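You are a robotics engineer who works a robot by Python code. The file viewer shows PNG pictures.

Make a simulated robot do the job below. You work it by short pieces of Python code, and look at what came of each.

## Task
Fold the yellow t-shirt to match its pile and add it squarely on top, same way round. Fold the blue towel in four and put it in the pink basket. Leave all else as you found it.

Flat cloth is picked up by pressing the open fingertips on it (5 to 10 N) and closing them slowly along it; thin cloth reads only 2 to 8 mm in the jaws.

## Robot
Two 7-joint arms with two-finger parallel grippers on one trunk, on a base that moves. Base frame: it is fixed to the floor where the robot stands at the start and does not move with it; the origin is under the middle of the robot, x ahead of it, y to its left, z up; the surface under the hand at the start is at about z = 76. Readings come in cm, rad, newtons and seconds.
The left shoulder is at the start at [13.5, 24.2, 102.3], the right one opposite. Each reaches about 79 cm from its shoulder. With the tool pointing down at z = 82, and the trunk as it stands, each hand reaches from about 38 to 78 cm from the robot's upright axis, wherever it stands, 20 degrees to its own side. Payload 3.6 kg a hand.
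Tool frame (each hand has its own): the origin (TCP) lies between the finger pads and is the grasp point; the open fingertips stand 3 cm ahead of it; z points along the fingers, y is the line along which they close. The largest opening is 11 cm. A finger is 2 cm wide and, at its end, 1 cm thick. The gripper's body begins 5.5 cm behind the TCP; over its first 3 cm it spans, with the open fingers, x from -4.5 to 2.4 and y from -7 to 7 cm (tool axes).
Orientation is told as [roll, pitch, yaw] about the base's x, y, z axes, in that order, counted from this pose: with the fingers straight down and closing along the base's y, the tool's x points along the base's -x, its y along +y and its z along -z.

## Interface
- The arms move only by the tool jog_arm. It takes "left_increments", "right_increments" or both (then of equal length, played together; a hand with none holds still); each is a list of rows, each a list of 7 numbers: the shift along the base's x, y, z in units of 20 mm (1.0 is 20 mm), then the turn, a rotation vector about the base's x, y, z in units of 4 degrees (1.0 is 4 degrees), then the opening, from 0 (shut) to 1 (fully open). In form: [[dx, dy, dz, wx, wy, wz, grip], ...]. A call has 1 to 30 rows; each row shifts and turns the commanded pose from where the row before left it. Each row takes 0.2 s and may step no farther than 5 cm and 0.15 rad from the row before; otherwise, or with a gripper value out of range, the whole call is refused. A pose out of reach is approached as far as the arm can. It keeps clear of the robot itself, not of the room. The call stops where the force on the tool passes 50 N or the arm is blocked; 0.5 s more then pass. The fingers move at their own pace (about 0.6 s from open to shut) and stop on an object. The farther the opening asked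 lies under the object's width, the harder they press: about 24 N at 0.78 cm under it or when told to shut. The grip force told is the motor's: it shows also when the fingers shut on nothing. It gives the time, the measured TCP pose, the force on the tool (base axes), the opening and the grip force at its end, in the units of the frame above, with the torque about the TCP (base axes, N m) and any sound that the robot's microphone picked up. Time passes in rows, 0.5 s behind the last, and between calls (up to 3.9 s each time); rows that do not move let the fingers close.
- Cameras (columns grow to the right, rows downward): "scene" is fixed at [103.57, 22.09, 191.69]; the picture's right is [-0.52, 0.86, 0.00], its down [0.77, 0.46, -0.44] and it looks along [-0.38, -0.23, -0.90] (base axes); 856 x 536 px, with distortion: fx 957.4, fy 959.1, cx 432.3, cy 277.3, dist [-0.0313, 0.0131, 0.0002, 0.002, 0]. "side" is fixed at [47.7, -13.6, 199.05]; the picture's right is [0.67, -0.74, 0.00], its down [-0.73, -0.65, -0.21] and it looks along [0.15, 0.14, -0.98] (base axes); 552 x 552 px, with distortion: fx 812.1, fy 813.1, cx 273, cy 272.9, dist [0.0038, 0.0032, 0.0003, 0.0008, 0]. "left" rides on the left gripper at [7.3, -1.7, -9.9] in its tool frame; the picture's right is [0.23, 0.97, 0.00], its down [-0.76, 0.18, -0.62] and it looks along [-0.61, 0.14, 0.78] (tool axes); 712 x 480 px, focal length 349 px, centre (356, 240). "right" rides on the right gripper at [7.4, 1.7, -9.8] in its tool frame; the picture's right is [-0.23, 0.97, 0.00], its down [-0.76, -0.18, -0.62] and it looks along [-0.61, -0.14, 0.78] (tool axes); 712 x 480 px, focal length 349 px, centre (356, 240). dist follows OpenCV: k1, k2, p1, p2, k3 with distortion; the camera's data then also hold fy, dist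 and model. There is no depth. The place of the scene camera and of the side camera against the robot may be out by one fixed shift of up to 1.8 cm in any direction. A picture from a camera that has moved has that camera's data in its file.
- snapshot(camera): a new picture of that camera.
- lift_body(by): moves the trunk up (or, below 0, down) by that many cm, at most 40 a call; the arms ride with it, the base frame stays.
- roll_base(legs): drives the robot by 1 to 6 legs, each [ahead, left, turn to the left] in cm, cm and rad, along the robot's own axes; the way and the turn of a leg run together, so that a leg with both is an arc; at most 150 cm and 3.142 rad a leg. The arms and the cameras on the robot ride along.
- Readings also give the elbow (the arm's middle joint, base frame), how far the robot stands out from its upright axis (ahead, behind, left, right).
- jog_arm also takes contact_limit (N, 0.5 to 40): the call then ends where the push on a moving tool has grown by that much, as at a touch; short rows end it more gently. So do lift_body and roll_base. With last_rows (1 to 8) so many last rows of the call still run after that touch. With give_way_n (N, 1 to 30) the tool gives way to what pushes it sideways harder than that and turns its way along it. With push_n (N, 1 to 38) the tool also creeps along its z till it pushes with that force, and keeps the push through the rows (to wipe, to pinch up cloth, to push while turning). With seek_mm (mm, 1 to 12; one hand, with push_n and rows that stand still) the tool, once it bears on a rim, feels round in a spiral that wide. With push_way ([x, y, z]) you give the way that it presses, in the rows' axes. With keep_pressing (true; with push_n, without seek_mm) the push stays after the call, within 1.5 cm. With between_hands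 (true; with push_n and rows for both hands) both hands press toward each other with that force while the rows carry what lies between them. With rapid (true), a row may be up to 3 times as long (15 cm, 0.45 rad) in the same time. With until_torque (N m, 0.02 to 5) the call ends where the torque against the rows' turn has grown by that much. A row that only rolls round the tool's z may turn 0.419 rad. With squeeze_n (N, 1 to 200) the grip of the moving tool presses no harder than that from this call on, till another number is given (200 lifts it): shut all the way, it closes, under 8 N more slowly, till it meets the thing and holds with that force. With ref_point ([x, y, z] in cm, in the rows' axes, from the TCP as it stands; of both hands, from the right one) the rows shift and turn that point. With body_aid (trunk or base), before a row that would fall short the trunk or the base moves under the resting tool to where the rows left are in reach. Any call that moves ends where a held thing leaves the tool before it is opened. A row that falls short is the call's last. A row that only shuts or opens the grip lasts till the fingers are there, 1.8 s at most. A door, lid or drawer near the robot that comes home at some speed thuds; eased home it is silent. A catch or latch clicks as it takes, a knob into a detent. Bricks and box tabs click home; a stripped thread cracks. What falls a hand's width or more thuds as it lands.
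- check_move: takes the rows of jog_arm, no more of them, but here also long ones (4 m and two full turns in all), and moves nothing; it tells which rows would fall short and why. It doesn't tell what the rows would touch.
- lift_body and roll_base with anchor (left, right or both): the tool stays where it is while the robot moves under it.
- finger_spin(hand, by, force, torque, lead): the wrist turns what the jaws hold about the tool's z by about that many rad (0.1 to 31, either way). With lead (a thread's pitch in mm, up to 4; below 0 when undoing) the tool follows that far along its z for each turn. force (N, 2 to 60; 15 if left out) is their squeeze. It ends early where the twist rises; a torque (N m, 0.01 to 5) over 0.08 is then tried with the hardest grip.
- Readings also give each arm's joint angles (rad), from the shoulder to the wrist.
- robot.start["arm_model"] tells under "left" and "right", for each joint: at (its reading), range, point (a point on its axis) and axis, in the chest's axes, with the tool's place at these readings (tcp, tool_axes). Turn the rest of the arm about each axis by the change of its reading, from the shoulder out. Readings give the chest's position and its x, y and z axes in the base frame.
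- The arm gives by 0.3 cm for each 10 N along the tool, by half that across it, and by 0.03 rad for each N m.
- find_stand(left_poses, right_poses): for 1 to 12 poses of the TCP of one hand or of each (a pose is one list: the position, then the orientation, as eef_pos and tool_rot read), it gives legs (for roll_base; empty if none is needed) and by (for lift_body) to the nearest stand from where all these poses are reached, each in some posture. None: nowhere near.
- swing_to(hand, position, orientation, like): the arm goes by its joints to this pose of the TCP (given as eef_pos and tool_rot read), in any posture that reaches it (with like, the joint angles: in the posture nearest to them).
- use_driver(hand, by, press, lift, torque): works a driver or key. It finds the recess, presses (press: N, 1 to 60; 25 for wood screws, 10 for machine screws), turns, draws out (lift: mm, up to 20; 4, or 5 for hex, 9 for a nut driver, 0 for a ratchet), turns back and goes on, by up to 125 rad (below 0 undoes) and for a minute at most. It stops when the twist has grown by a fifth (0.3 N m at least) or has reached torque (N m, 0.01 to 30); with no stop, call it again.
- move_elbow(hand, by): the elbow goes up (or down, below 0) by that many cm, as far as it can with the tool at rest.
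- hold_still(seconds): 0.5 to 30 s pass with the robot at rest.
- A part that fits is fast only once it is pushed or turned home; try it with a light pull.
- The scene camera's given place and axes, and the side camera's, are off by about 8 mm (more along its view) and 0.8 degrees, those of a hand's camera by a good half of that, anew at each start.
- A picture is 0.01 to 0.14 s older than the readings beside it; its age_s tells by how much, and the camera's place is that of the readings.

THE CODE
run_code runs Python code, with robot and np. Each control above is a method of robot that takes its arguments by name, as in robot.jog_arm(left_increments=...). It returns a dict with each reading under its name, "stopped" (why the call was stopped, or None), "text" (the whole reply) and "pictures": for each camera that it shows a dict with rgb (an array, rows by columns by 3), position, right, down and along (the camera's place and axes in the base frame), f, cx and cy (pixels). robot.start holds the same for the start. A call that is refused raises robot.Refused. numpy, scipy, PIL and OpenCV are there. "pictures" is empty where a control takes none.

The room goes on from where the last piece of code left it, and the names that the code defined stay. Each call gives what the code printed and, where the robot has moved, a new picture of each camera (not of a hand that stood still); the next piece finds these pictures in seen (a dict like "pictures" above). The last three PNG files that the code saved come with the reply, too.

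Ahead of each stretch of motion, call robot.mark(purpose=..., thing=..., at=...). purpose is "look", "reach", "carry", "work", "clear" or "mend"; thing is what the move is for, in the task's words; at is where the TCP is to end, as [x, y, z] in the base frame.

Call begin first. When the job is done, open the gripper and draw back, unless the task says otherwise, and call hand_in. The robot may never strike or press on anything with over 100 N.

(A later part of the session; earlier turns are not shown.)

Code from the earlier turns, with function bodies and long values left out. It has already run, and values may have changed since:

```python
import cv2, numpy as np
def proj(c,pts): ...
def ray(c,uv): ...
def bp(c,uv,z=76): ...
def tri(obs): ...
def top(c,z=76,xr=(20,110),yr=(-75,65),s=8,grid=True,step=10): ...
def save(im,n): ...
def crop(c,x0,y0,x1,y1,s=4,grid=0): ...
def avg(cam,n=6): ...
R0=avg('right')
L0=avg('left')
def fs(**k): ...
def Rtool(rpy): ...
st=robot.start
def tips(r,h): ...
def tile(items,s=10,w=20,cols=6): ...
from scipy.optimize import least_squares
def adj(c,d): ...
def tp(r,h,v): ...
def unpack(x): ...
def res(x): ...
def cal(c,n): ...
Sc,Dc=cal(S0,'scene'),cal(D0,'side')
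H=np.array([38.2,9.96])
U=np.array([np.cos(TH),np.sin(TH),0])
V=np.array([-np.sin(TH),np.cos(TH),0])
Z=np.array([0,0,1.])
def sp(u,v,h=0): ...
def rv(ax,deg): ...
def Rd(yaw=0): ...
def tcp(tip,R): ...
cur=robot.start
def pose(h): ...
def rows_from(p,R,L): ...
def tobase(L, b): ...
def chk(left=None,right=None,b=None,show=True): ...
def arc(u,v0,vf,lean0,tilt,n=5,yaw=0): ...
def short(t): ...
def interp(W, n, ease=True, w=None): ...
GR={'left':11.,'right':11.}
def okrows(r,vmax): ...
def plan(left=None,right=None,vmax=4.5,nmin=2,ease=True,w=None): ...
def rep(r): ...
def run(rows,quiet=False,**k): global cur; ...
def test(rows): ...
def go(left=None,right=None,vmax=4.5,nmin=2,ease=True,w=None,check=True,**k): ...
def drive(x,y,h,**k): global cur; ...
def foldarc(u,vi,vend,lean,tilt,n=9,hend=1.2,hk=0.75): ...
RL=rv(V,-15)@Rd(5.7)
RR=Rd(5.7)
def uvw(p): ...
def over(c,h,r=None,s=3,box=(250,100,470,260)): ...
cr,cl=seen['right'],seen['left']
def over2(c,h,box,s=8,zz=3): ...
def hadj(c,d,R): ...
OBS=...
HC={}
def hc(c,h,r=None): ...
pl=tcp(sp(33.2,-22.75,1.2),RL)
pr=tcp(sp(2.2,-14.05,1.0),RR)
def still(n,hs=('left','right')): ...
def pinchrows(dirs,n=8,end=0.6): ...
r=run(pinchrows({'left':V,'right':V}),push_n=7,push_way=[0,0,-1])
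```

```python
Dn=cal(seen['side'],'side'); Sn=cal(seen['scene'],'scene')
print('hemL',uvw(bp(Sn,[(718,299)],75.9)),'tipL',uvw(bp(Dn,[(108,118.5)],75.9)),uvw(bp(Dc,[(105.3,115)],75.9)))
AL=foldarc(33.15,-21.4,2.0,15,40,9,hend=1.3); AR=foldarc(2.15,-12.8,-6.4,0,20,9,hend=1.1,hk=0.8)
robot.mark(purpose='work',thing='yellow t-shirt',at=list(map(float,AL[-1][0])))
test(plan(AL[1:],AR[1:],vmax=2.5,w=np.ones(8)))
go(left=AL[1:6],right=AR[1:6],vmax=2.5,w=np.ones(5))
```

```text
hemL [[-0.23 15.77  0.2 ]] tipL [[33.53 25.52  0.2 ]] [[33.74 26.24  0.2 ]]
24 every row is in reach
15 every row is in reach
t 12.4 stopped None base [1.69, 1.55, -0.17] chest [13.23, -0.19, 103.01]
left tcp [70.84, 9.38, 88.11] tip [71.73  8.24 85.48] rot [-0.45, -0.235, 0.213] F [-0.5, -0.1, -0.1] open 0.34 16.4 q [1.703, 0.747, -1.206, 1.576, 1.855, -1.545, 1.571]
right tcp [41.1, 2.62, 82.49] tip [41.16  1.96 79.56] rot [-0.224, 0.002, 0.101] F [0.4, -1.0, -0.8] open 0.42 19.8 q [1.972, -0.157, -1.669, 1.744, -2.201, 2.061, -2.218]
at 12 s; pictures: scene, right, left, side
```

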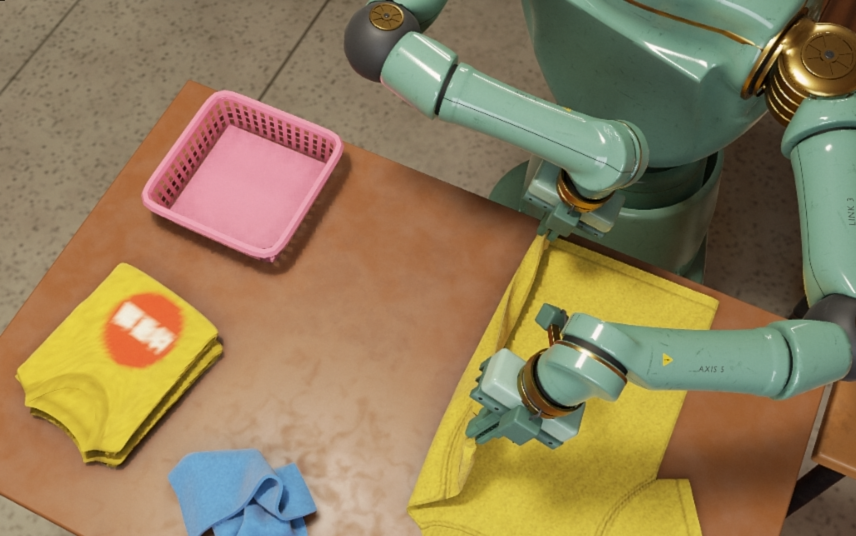

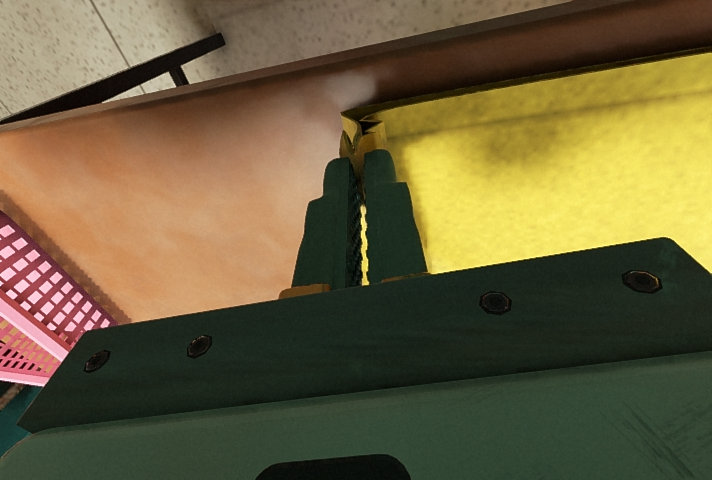

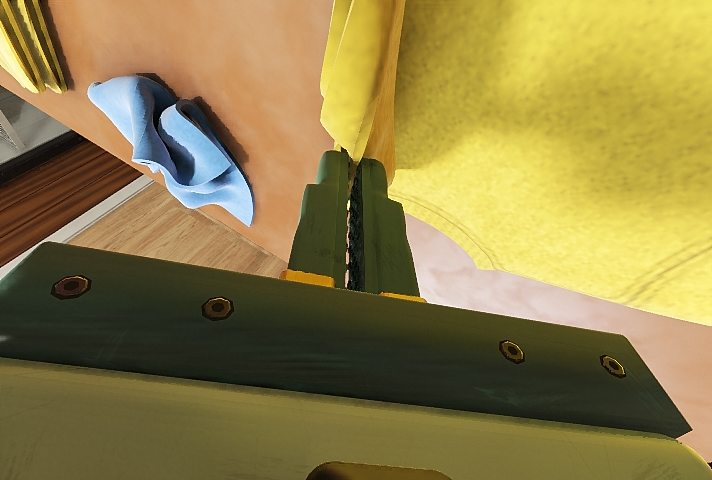

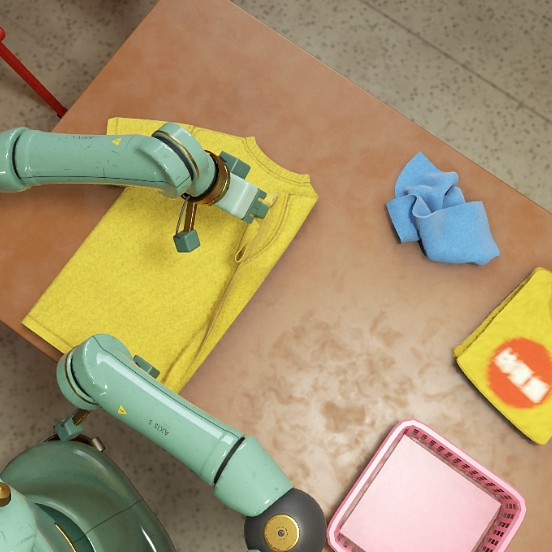

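```python
def stop_(c,z=76,ur=(-6,52),vr=(-32,32),s=12,step=5):
    us=np.arange(ur[1],ur[0],-1/s); vs=np.arange(vr[1],vr[0],-1/s)
    Vv,Uu=np.meshgrid(vs,us)
    pts=np.r_[H,z]+Uu.reshape(-1,1)*U+Vv.reshape(-1,1)*V
    uv=proj(c,pts).astype(np.float32)
    im=cv2.remap(np.ascontiguousarray(c['rgb']),uv[:,0].reshape(Uu.shape),uv[:,1].reshape(Uu.shape),cv2.INTER_CUBIC)
    ov=im.copy()
    us_=range(int(np.ceil(ur[0]/step)*step),int(ur[1])+1,step); vs_=range(int(np.ceil(vr[0]/step)*step),int(vr[1])+1,step)
    for x in us_: cv2.line(ov,(0,int((ur[1]-x)*s)),(im.shape[1],int((ur[1]-x)*s)),(0,0,255),1)
    for y in vs_: cv2.line(ov,(int((vr[1]-y)*s),0),(int((vr[1]-y)*s),im.shape[0]),(0,0,255),1)
    im=cv2.addWeighted(im,0.8,ov,0.2,0)
    for x in us_: cv2.putText(im,str(x),(2,int((ur[1]-x)*s)-2),0,0.45,(0,255,255),1)
    for y in vs_: cv2.putText(im,str(y),(int((vr[1]-y)*s)+2,12),0,0.45,(0,255,255),1)
    return im
def look():
    global Sn,Dn
    Sn=cal(avg('scene',3),'scene'); Dn=cal(avg('side',3),'side')
def sview(z=76.3,**k):
    look(); save(np.hstack([stop_(Sn,z,**k),stop_(Dn,z,**k)]),'a.png')
sview(vr=(-20,30))
```

```text
at 13 s; pictures: a.png
```

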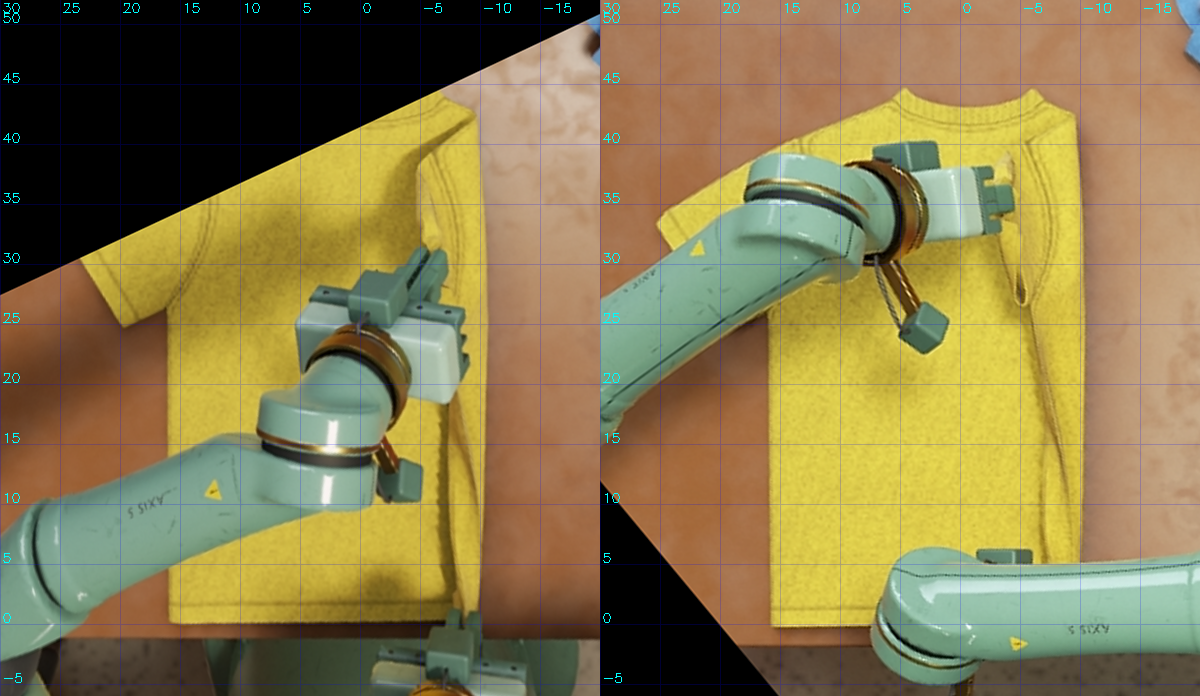

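```python
AL=foldarc(33.15,-21.4,2.6,15,40,9,hend=1.3); AR=foldarc(2.15,-12.8,-5.8,0,20,9,hend=1.1,hk=0.8)
go(left=AL[6:],right=AR[6:],vmax=2.2,w=np.ones(3))
sview(vr=(-20,30))
```

```text
10 every row is in reach
t 15.0 stopped None base [1.69, 1.55, -0.17] chest [13.23, -0.18, 103.01]
left tcp [70.0, 17.62, 79.4] tip [70.95 15.85 77.17] rot [-0.712, -0.199, 0.269] F [-0.9, -0.1, 0.1] open 0.33 15.8 q [1.319, 1.004, -1.038, 1.606, 1.892, -1.098, 1.079]
right tcp [40.81, 5.42, 79.88] tip [40.92  4.41 77.06] rot [-0.344, -0.002, 0.1] F [-0.3, -0.7, -0.1] open 0.42 19.5 q [1.96, -0.333, -1.761, 1.564, -2.218, 2.108, -2.251]
at 15 s; pictures: scene, right, left, side, a.png
```

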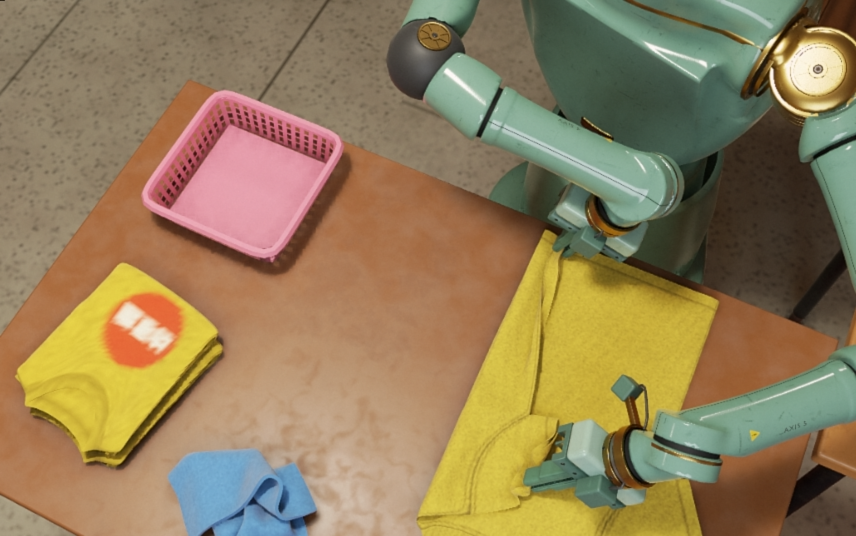

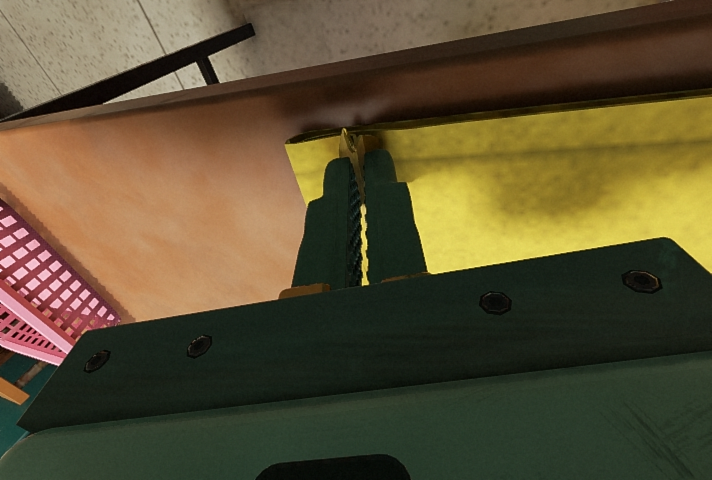

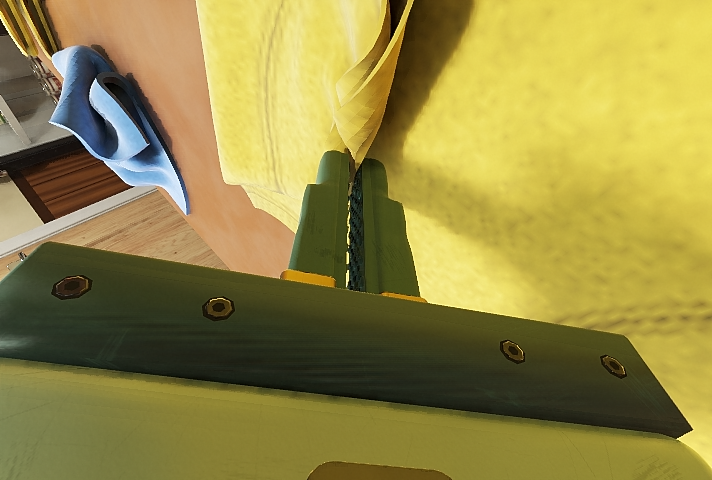

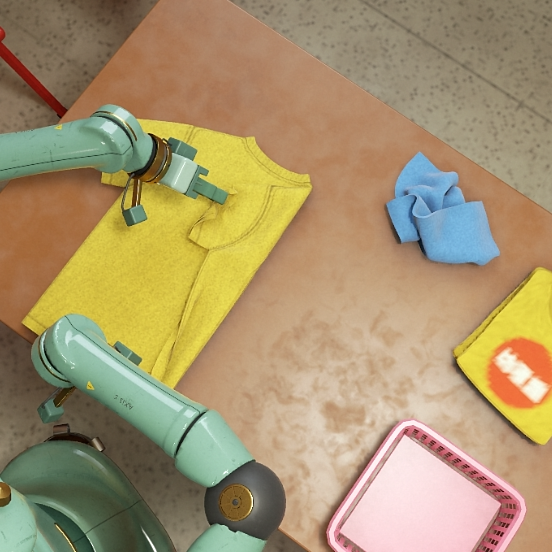

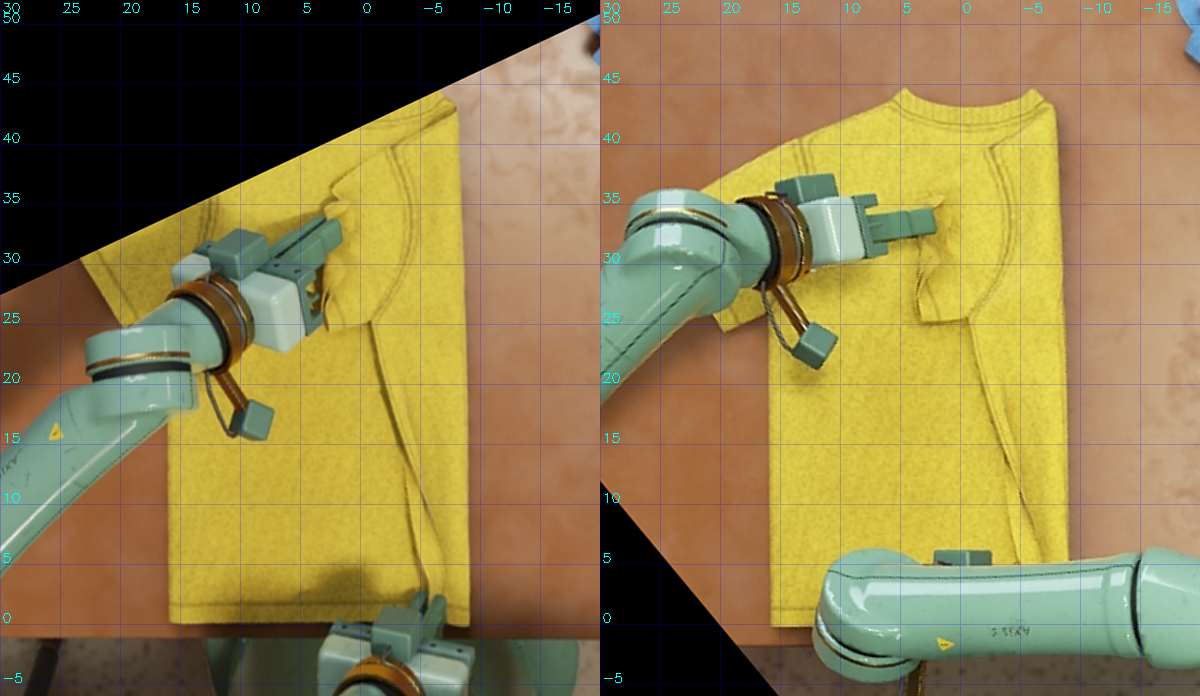

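```python
pL,RLc=pose('left'); pR,RRc=pose('right')
GR['left']=0.35; GR['right']=0.4
WL=[(pL-RLc[:,1]*1.0+0.3*V,RLc,2.3),(pL-RLc[:,1]*1.0+3.5*V+0.3*Z,RLc,2.6)]
R2=rv(U,-6)@Rd(5.7)
WR=[(pR-RRc[:,1]*0.7+0.3*V,RRc,1.8),(tcp(sp(2.15,-1.8,1.25),R2),R2,1.9)]
robot.mark(purpose='clear',thing='yellow t-shirt',at=list(map(float,WL[-1][0])))
go(left=WL,right=WR,nmin=8,w=np.array([1,1.3]))
sview(vr=(-20,30))
```

```text
8 every row is in reach
t 17.1 stopped None base [1.69, 1.55, -0.17] chest [13.25, -0.19, 102.96]
left tcp [69.72, 20.33, 80.39] tip [70.67 18.56 78.16] rot [-0.712, -0.195, 0.269] F [-0.6, 0.2, -0.2] open 2.62 0.1 q [1.342, 1.073, -1.052, 1.607, 1.979, -1.107, 1.018]
right tcp [40.51, 8.74, 79.92] tip [40.53  8.42 76.94] rot [-0.106, 0.004, 0.101] F [-0.1, -0.5, -0.4] open 1.81 0.2 q [1.861, -0.281, -1.653, 1.606, -2.243, 1.962, -2.169]
at 17 s; pictures: scene, right, left, side, a.png
```

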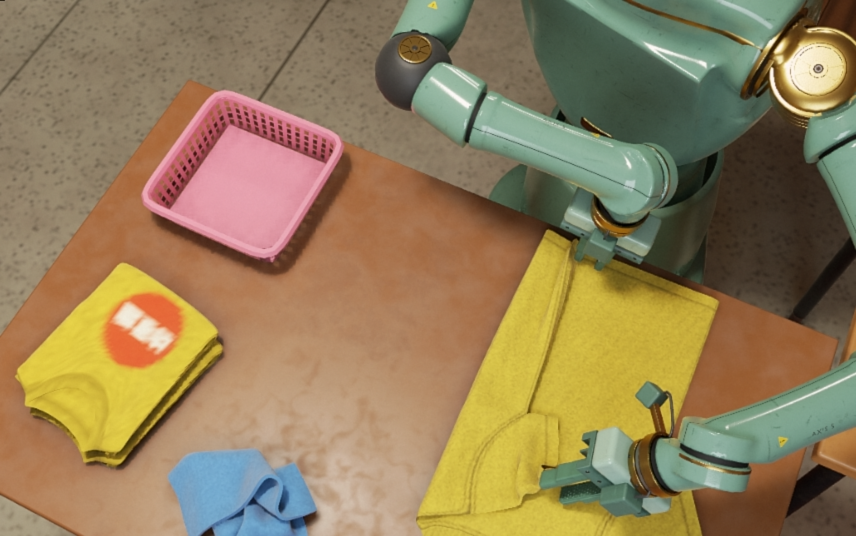

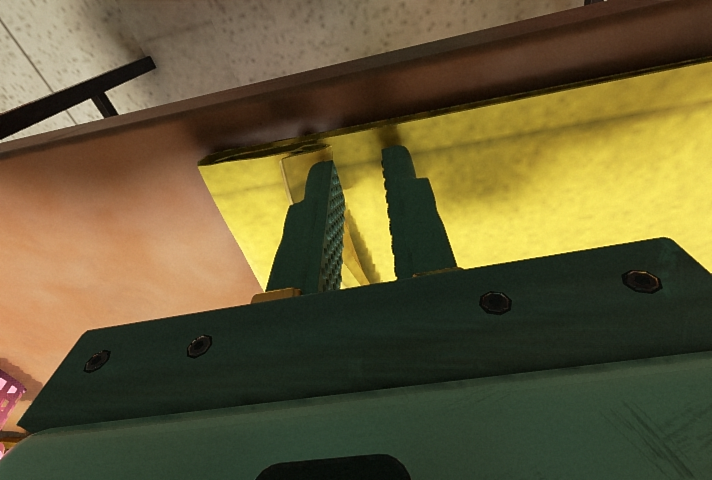

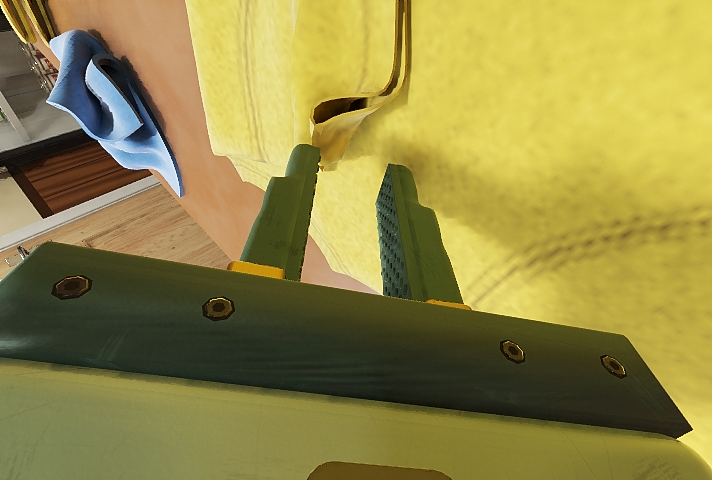

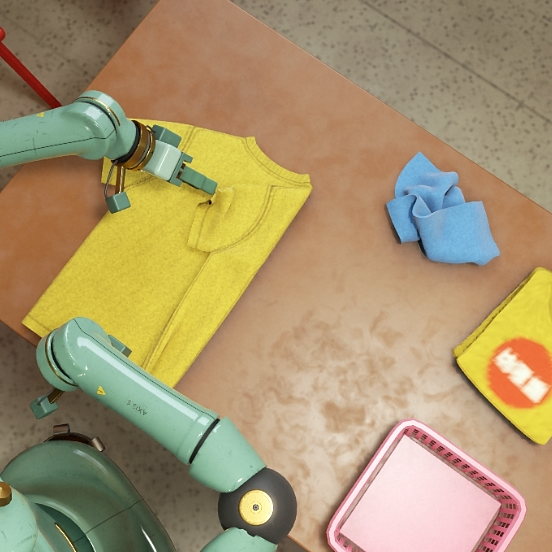

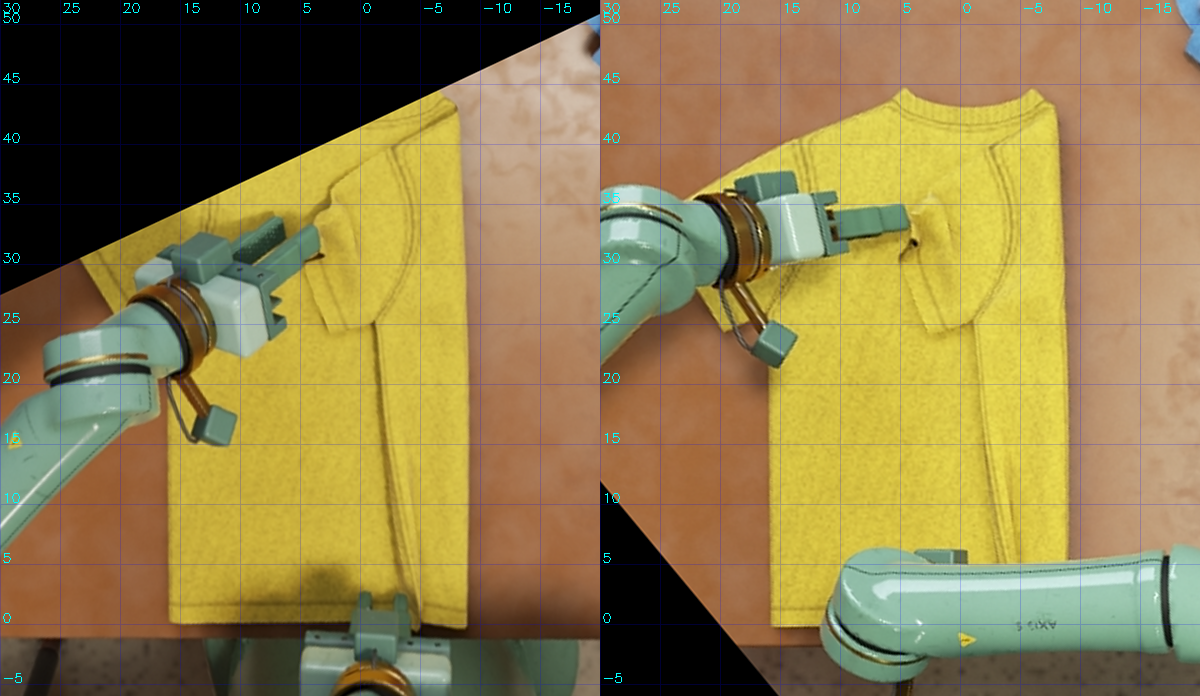

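```python
B2=(0.9,9.6,0.37)
RRf=rv(V,-15)@Rd(5.7); RLn=Rd(5.7)
# check the whole left fold from that stand
print(short(chk(right=foldarc(33,22.5,-3,15,40,5),left=foldarc(2.1,13.5,2.0,0,12,5),b=B2,show=False)))
pL,RLc=pose('left'); pR,RRc=pose('right')
tl,tr=tobase([(tcp(sp(6,24,12),RLn),RLn,3.4),(tcp(sp(24,8,13),RRf),RRf,3.6)],B2)
print(tl[0],tr[0])
robot.mark(purpose='reach',thing='yellow t-shirt',at=list(map(float,tcp(sp(33,22.3,3),RRf))))
go(left=[(pL+np.array([-1,2,5]),RLc,2.8),tl],right=[(pR+np.array([0.5,0,5]),RRc,2.2),tr],nmin=8)
```

```text
OK
[49.53  1.83 90.7 ] [ 58.29 -19.98  91.6 ]
16 every row is in reach
t 20.8 stopped None base [1.69, 1.55, -0.17] chest [13.28, -0.2, 102.9]
left tcp [49.51, 1.82, 90.67] tip [49.51  1.8  87.67] rot [-0.005, -0.003, -0.438] F [0.0, 0.4, 0.4] open 3.23 0.0 q [2.042, 0.504, -1.485, 1.986, 2.426, -2.033, 1.909]
right tcp [58.27, -20.03, 91.6] tip [ 58.98 -20.38  88.7 ] rot [-0.004, -0.265, -0.441] F [-0.4, -0.3, -0.2] open 3.42 0.1 q [2.089, 0.49, -1.578, 1.702, -2.302, 1.965, -2.314]
at 21 s; pictures: scene, right, left, side
```

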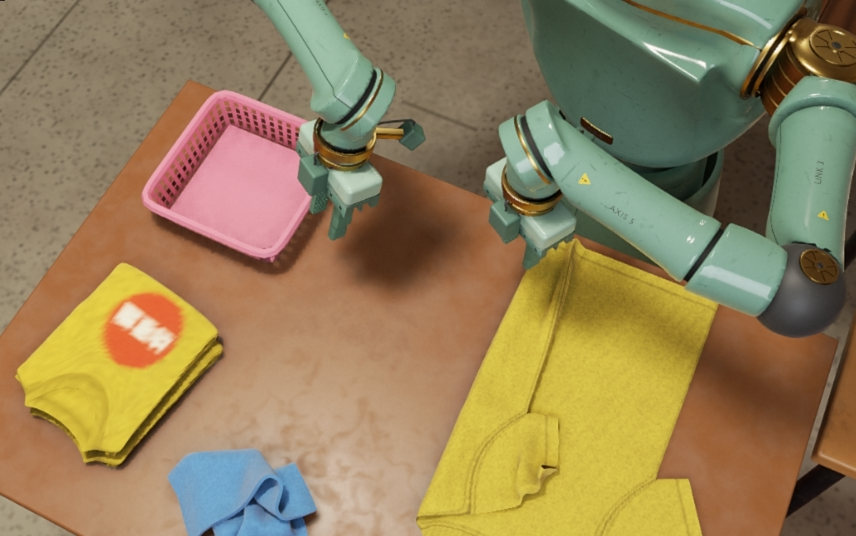

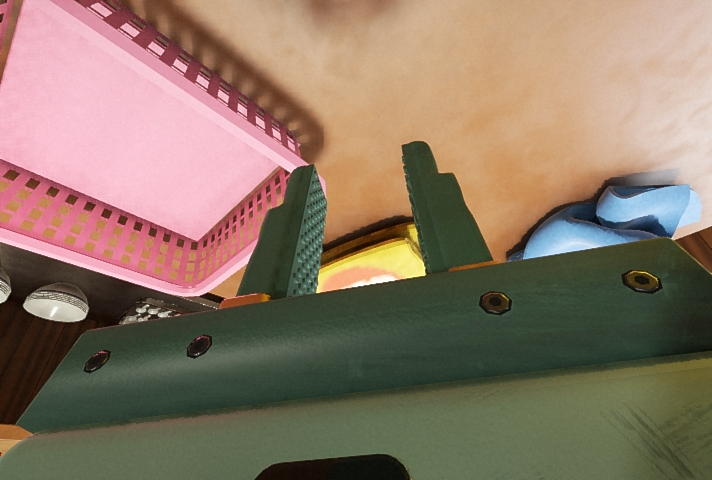

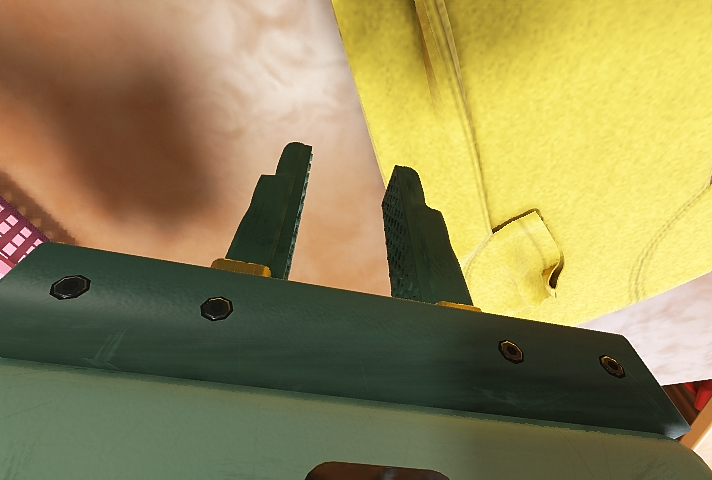

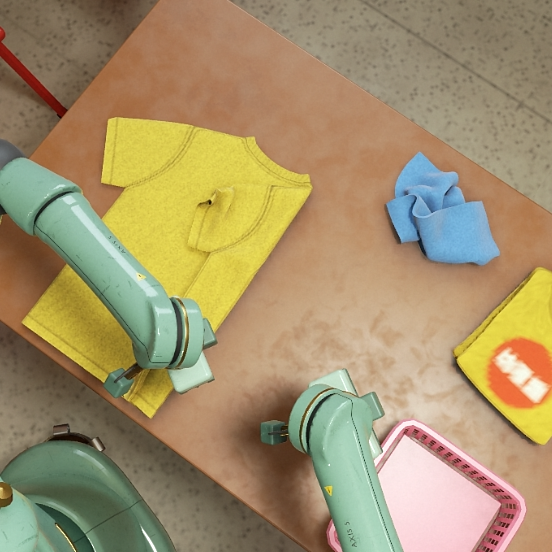

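```python
drive(*B2)
pr=tcp(sp(32.9,22.4,3),RRf); pl=tcp(sp(1.9,13.5,3),RLn)
go(left=[(pl,RLn,3.2)],right=[(pr,RRf,3.4)],nmin=6)
```

```text
t 22.9 stopped None base [0.93, 9.95, 0.366] chest [11.93, 14.05, 102.91]
left tcp [41.99, 34.41, 90.67] tip [42.   34.39 87.67] rot [-0.007, -0.004, 0.098] F [-0.1, 0.0, 0.0] open 3.23 0.1 q [2.04, 0.506, -1.484, 1.988, 2.426, -2.032, 1.908]
right tcp [60.75, 20.11, 91.64] tip [61.53 20.17 88.74] rot [-0.003, -0.265, 0.094] F [0.1, -0.4, -0.4] open 3.42 0.0 q [2.089, 0.489, -1.578, 1.698, -2.302, 1.965, -2.314]
7 every row is in reach
t 24.8 stopped None base [0.93, 9.94, 0.364] chest [11.96, 14.03, 102.82]
left tcp [38.76, 23.51, 81.65] tip [38.76 23.51 78.65] rot [0.0, 0.0, 0.1] F [-0.1, -0.1, 0.2] open 3.23 0.0 q [1.883, 0.211, -1.606, 2.044, 2.135, -1.874, 2.164]
right tcp [67.9, 35.44, 81.55] tip [68.67 35.52 78.65] rot [0.002, -0.26, 0.099] F [-0.3, -0.3, -0.2] open 3.42 0.1 q [1.873, -0.162, -1.616, 0.593, -2.279, 1.665, -2.601]
at 25 s; pictures: scene, right, left, side
```

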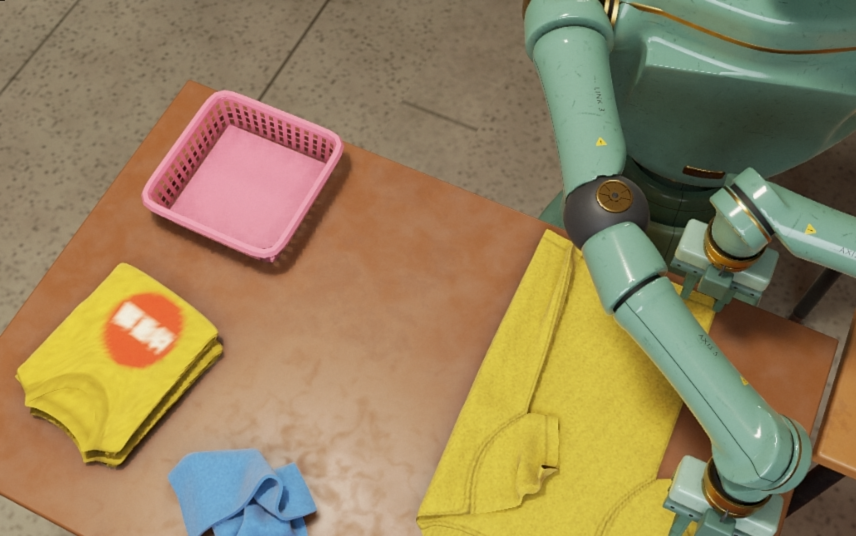

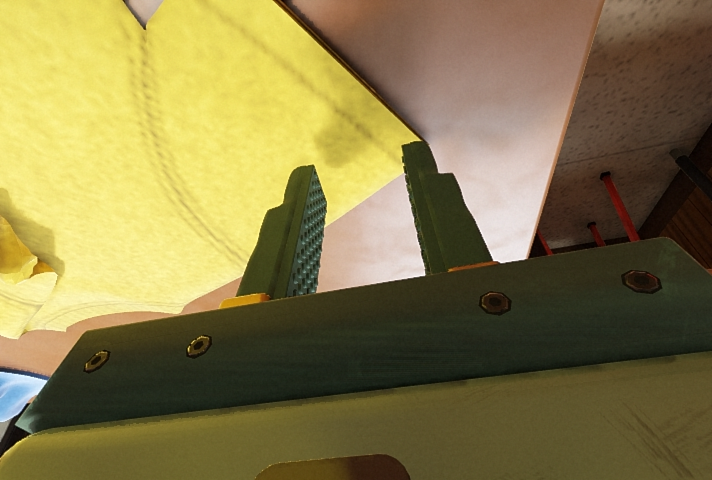

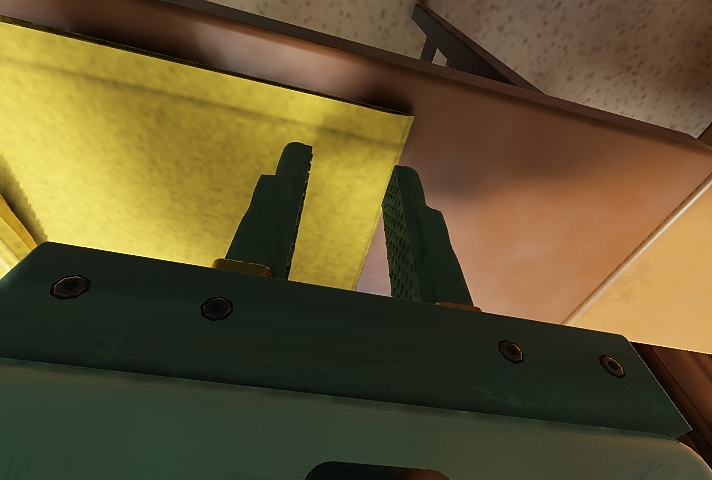

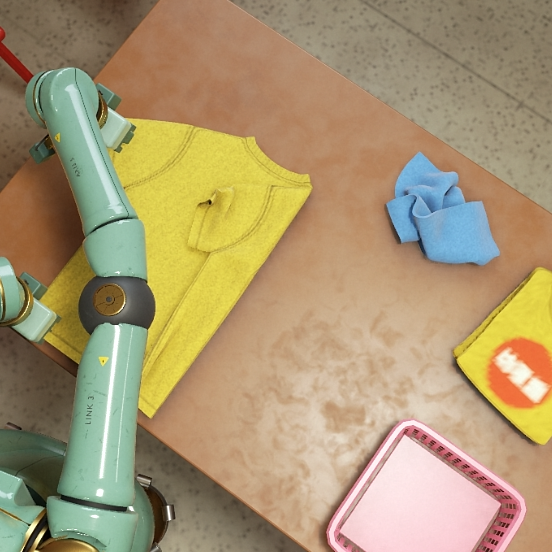

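```python
cr,cl=hc(seen['right'],'right'),hc(seen['left'],'left')
print('hem',uvw(bp(cl,[(414,116),(358,290)],75.9)))
e=uvw(bp(cr,[(283,2),(418,137),(330,226),(400,177),(146,29)],76.0)); print(e)
def isect(a,b,c,d):
    t=np.linalg.solve(np.c_[b[:2]-a[:2],c[:2]-d[:2]],c[:2]-a[:2]); return a[:2]+t[0]*(b[:2]-a[:2])
print(isect(*e[:4]))
```

```text
hem [[-0.26 15.88  0.2 ]
 [11.25 16.09  0.2 ]]
[[27.11 21.12  0.3 ]
 [33.69 25.07  0.3 ]
 [38.83 19.38  0.3 ]
 [35.98 23.97  0.3 ]
 [26.77 16.31  0.3 ]]
[34.85 25.77]
at 25 s; pictures: none, as the robot has not moved
```

```python
pr=tcp(sp(34.4,22.7,1.0),RRf); pl=tcp(sp(1.45,13.6,0.9),RLn)
robot.mark(purpose='reach',thing='yellow t-shirt',at=list(map(float,pr-0.7*Z)))
go(left=[(pl,RLn,3.2)],right=[(pr,RRf,3.4)],nmin=3,quiet=True)
r=run(still(5),push_n=7,push_way=[0,0,-1])
if min(r['left_force'][2],r['right_force'][2])>4.5:
    robot.mark(purpose='work',thing='yellow t-shirt',at=list(map(float,pose('right')[0]-1.5*V)))
    r=run(pinchrows({'left':-V*1.12,'right':-V*1.12}),push_n=7,push_way=[0,0,-1])
sview(vr=(-20,30))
def tip(h): p,R=pose(h); return p+3*R[:,2]
print(uvw(tip('left')),uvw(tip('right')))
```

```text
3 right hand would fall short: row 3 (row 3: the arm is stretched; short by 0.5 cm and 0.0 rad; the last pose is in reach with the trunk moved by -5.0 cm; with body_aid the robot looks for a place from which the rows are in reach)
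NOT RUN
t 26.2 stopped None base [0.93, 9.95, 0.364] chest [11.97, 14.02, 102.81]
left tcp [38.73, 23.59, 80.54] tip [38.73 23.59 77.54] rot [0.0, 0.0, 0.098] F [0.0, 0.0, 0.1] open 3.23 0.0 q [1.857, 0.215, -1.62, 2.042, 2.1, -1.864, 2.157]
right tcp [67.94, 35.38, 80.12] tip [68.72 35.46 77.22] rot [0.002, -0.263, 0.1] F [0.0, -0.2, -0.4] open 3.42 0.1 q [1.847, -0.162, -1.62, 0.588, -2.283, 1.635, -2.585]
[[ 1.88 13.51  1.84]] [[32.9  22.35  1.52]]
at 26 s; pictures: scene, right, left, side, a.png
```

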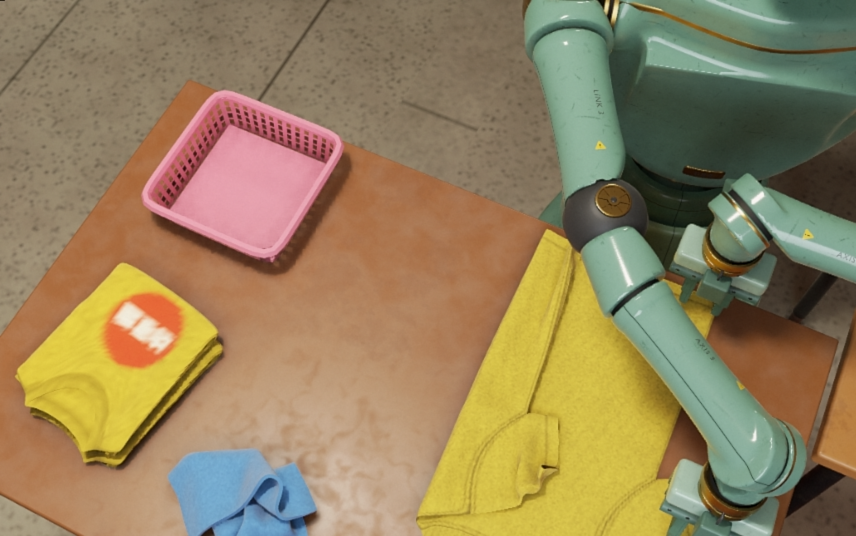

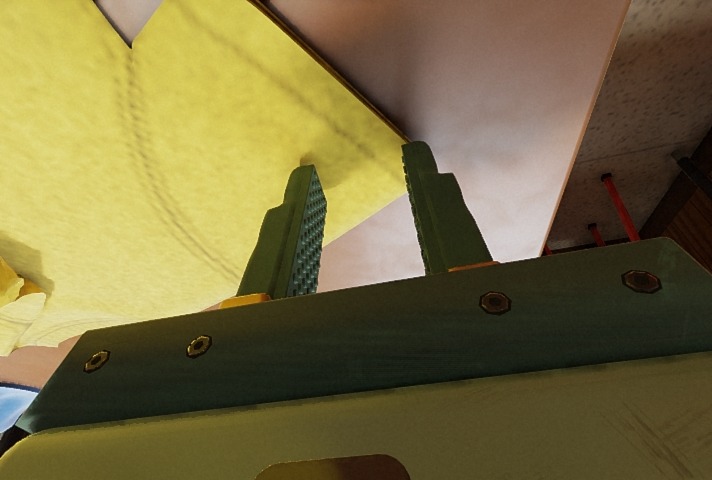

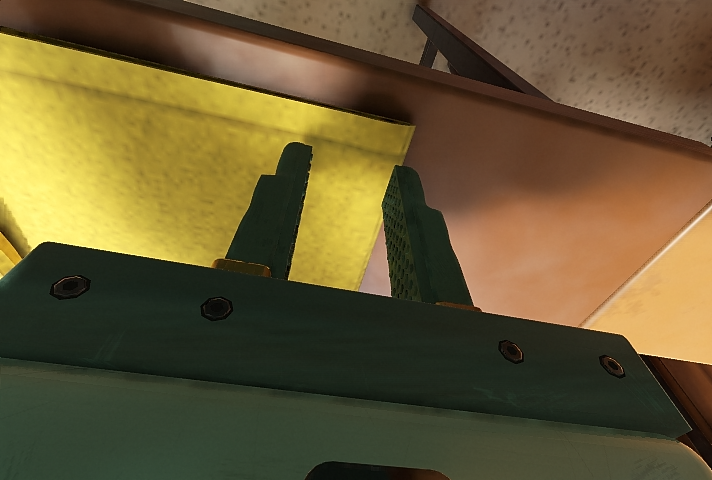

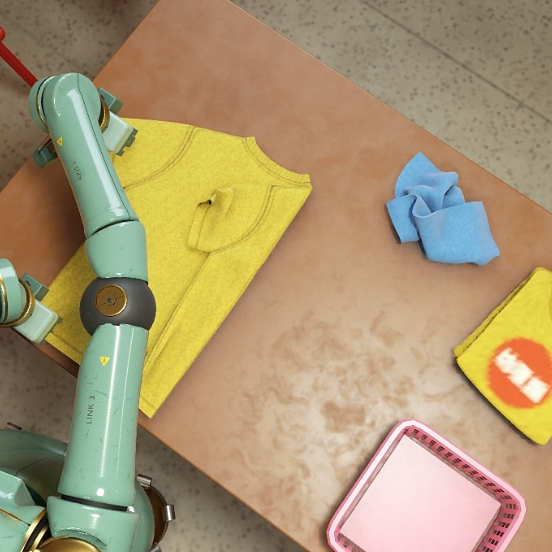

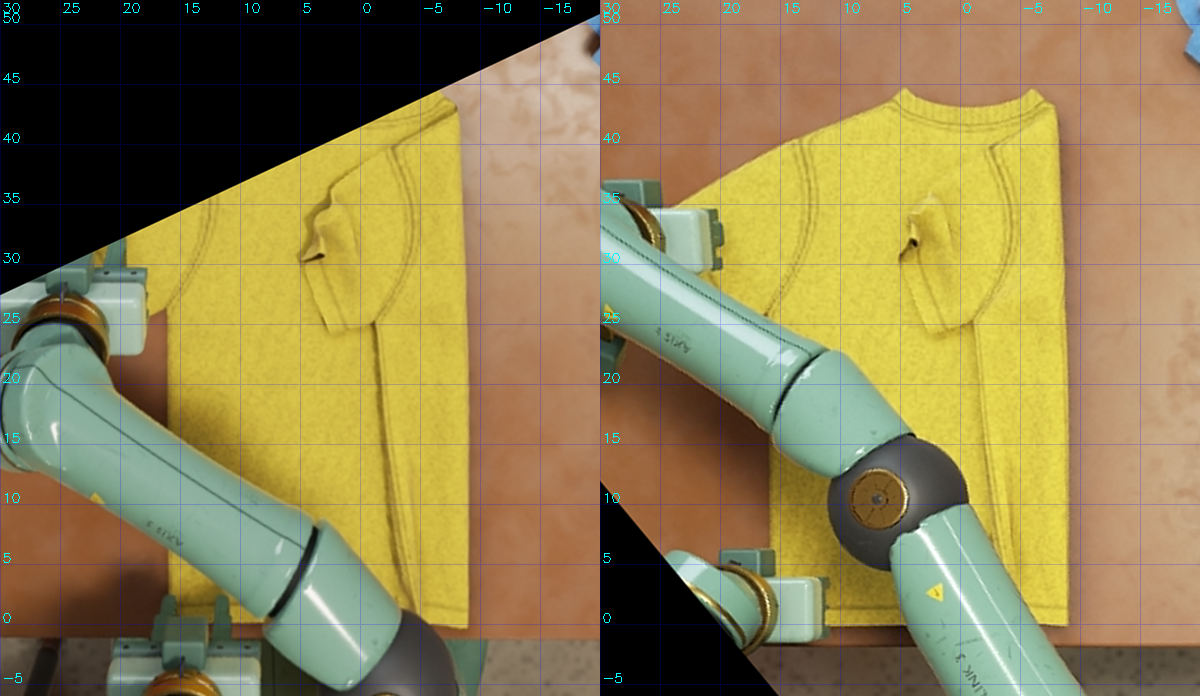

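```python
def go(left=None,right=None,vmax=4.5,nmin=2,ease=True,w=None,check=True,**k):
    rows=plan(left,right,vmax,nmin,ease,w)
    if check and not test(rows): raise RuntimeError('not run')
    r=run(rows,**k)
    if r['stopped'] and 'contact_limit' not in k: raise RuntimeError('stopped '+str(r['stopped']))
    return r
RRf=rv(V,-20)@Rd(5.7)
pr=tcp(sp(34.3,22.7,1.0),RRf); pl=tcp(sp(1.45,13.6,0.9),RLn)
robot.mark(purpose='reach',thing='yellow t-shirt',at=list(map(float,pr-0.7*Z)))
go(left=[(pl,RLn,3.2)],right=[(pr,RRf,3.4)],nmin=2,quiet=True)
r=run(still(5),push_n=7,push_way=[0,0,-1])
if min(r['left_force'][2],r['right_force'][2])>4.5:
    robot.mark(purpose='work',thing='yellow t-shirt',at=list(map(float,pose('right')[0]-1.5*V)))
    r=run(pinchrows({'left':-V*1.12,'right':-V*1.12}),push_n=7,push_way=[0,0,-1])
sview(vr=(-20,30))
print(uvw(tip('left')),uvw(tip('right')))
```

```text
2 every row is in reach
t 28.6 stopped None base [0.93, 9.95, 0.366] chest [11.87, 14.01, 102.84]
left tcp [38.25, 23.55, 78.93] tip [38.25 23.54 75.93] rot [-0.004, 0.0, 0.098] F [-0.9, 1.1, 6.5] open 3.21 0.1 q [1.82, 0.218, -1.644, 2.053, 2.044, -1.845, 2.157]
right tcp [69.04, 35.89, 79.55] tip [70.07 36.   76.73] rot [0.001, -0.351, 0.101] F [1.2, -0.5, 7.3] open 3.42 0.0 q [1.829, -0.18, -1.637, 0.572, -2.327, 1.553, -2.527]
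t 30.8 stopped None base [0.93, 9.95, 0.366] chest [11.88, 14.04, 102.83]
left tcp [38.39, 22.15, 78.94] tip [38.39 22.15 75.94] rot [0.0, 0.0, 0.105] F [-0.3, 1.8, 7.1] open 0.72 2.3 q [1.829, 0.169, -1.651, 2.021, 2.047, -1.84, 2.18]
right tcp [69.11, 34.39, 79.53] tip [70.12 34.5  76.71] rot [0.004, -0.347, 0.101] F [-0.6, 1.1, 6.9] open 0.34 21.0 q [1.838, -0.089, -1.648, 0.723, -2.334, 1.569, -2.475]
[[ 1.4  12.11  0.24]] [[34.2  21.25  1.01]]
at 31 s; pictures: scene, right, left, side, a.png
```

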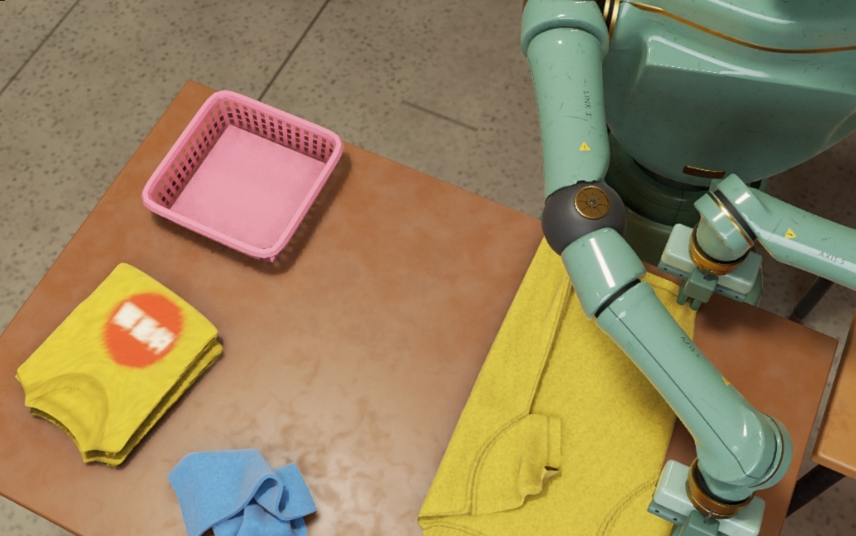

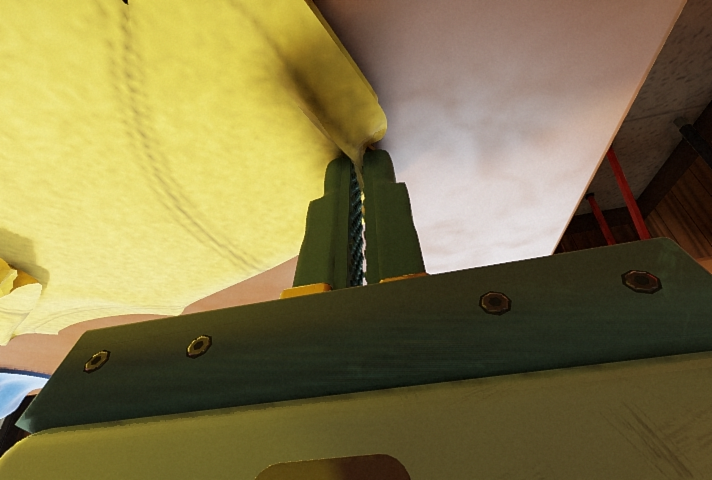

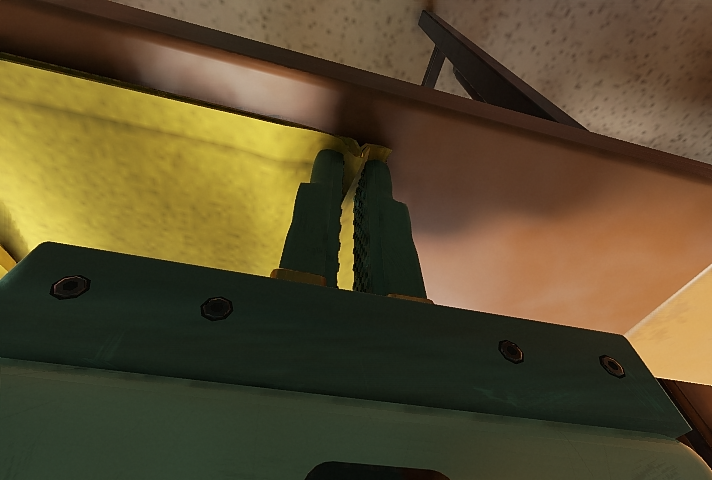

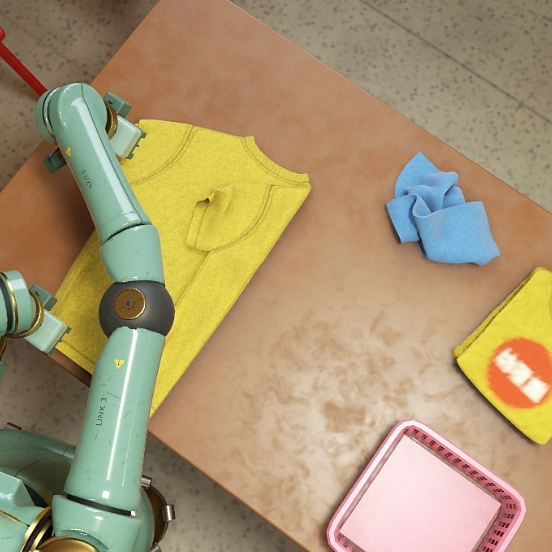

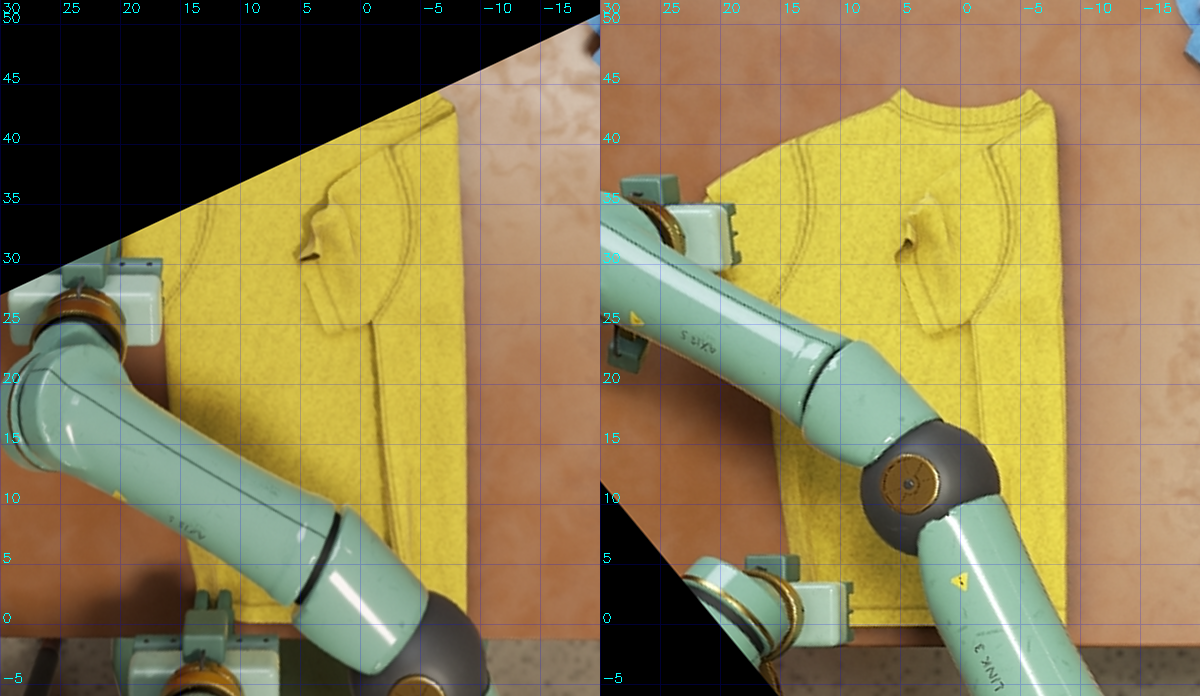

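```python
r=robot.snapshot(camera='left'); print(r['left_opening'],r['left_grip_force'])
AR=foldarc(34.2,21.25,-0.3,20,40,9,hend=2.3); AL=foldarc(1.4,12.1,5.7,0,20,9,hend=1.0,hk=0.8)
AR=[(p+0.6*Z*(1-i/8),R,g) for i,(p,R,g) in enumerate(AR)]
robot.mark(purpose='work',thing='yellow t-shirt',at=list(map(float,AR[-1][0])))
if r['left_grip_force']<10: run(still(2))
if cur['left_grip_force']>10 or r['left_grip_force']>10:
    go(left=AL[1:],right=AR[1:],vmax=2.6,w=np.ones(8))
    sview(vr=(-20,30))
```

```text
Traceback (most recent call last):
  File "code25", line 2, in <module>
    r=robot.snapshot(camera='left'); print(r['left_opening'],r['left_grip_force'])
                                           ~^^^^^^^^^^^^^^^^
KeyError: 'left_opening'
at 31 s; pictures: none, as the robot has not moved
```

```python
cur=robot.hold_still(seconds=0.5); print(cur['left_opening'],cur['left_grip_force'],cur['left_force'])
AR=foldarc(34.2,21.25,-0.3,20,40,9,hend=2.3); AL=foldarc(1.4,12.1,5.7,0,20,9,hend=1.0,hk=0.8)
AR=[(p+0.6*Z*(1-i/8),R,g) for i,(p,R,g) in enumerate(AR)]
robot.mark(purpose='work',thing='yellow t-shirt',at=list(map(float,AR[-1][0])))
if cur['left_grip_force']>10:
    go(left=AL[1:],right=AR[1:],vmax=2.6,w=np.ones(8))
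    sview(vr=(-20,30))
```

```text
0.72 2.9 [-0.1, 1.8, 7.0]
at 31 s; pictures: scene, side
```

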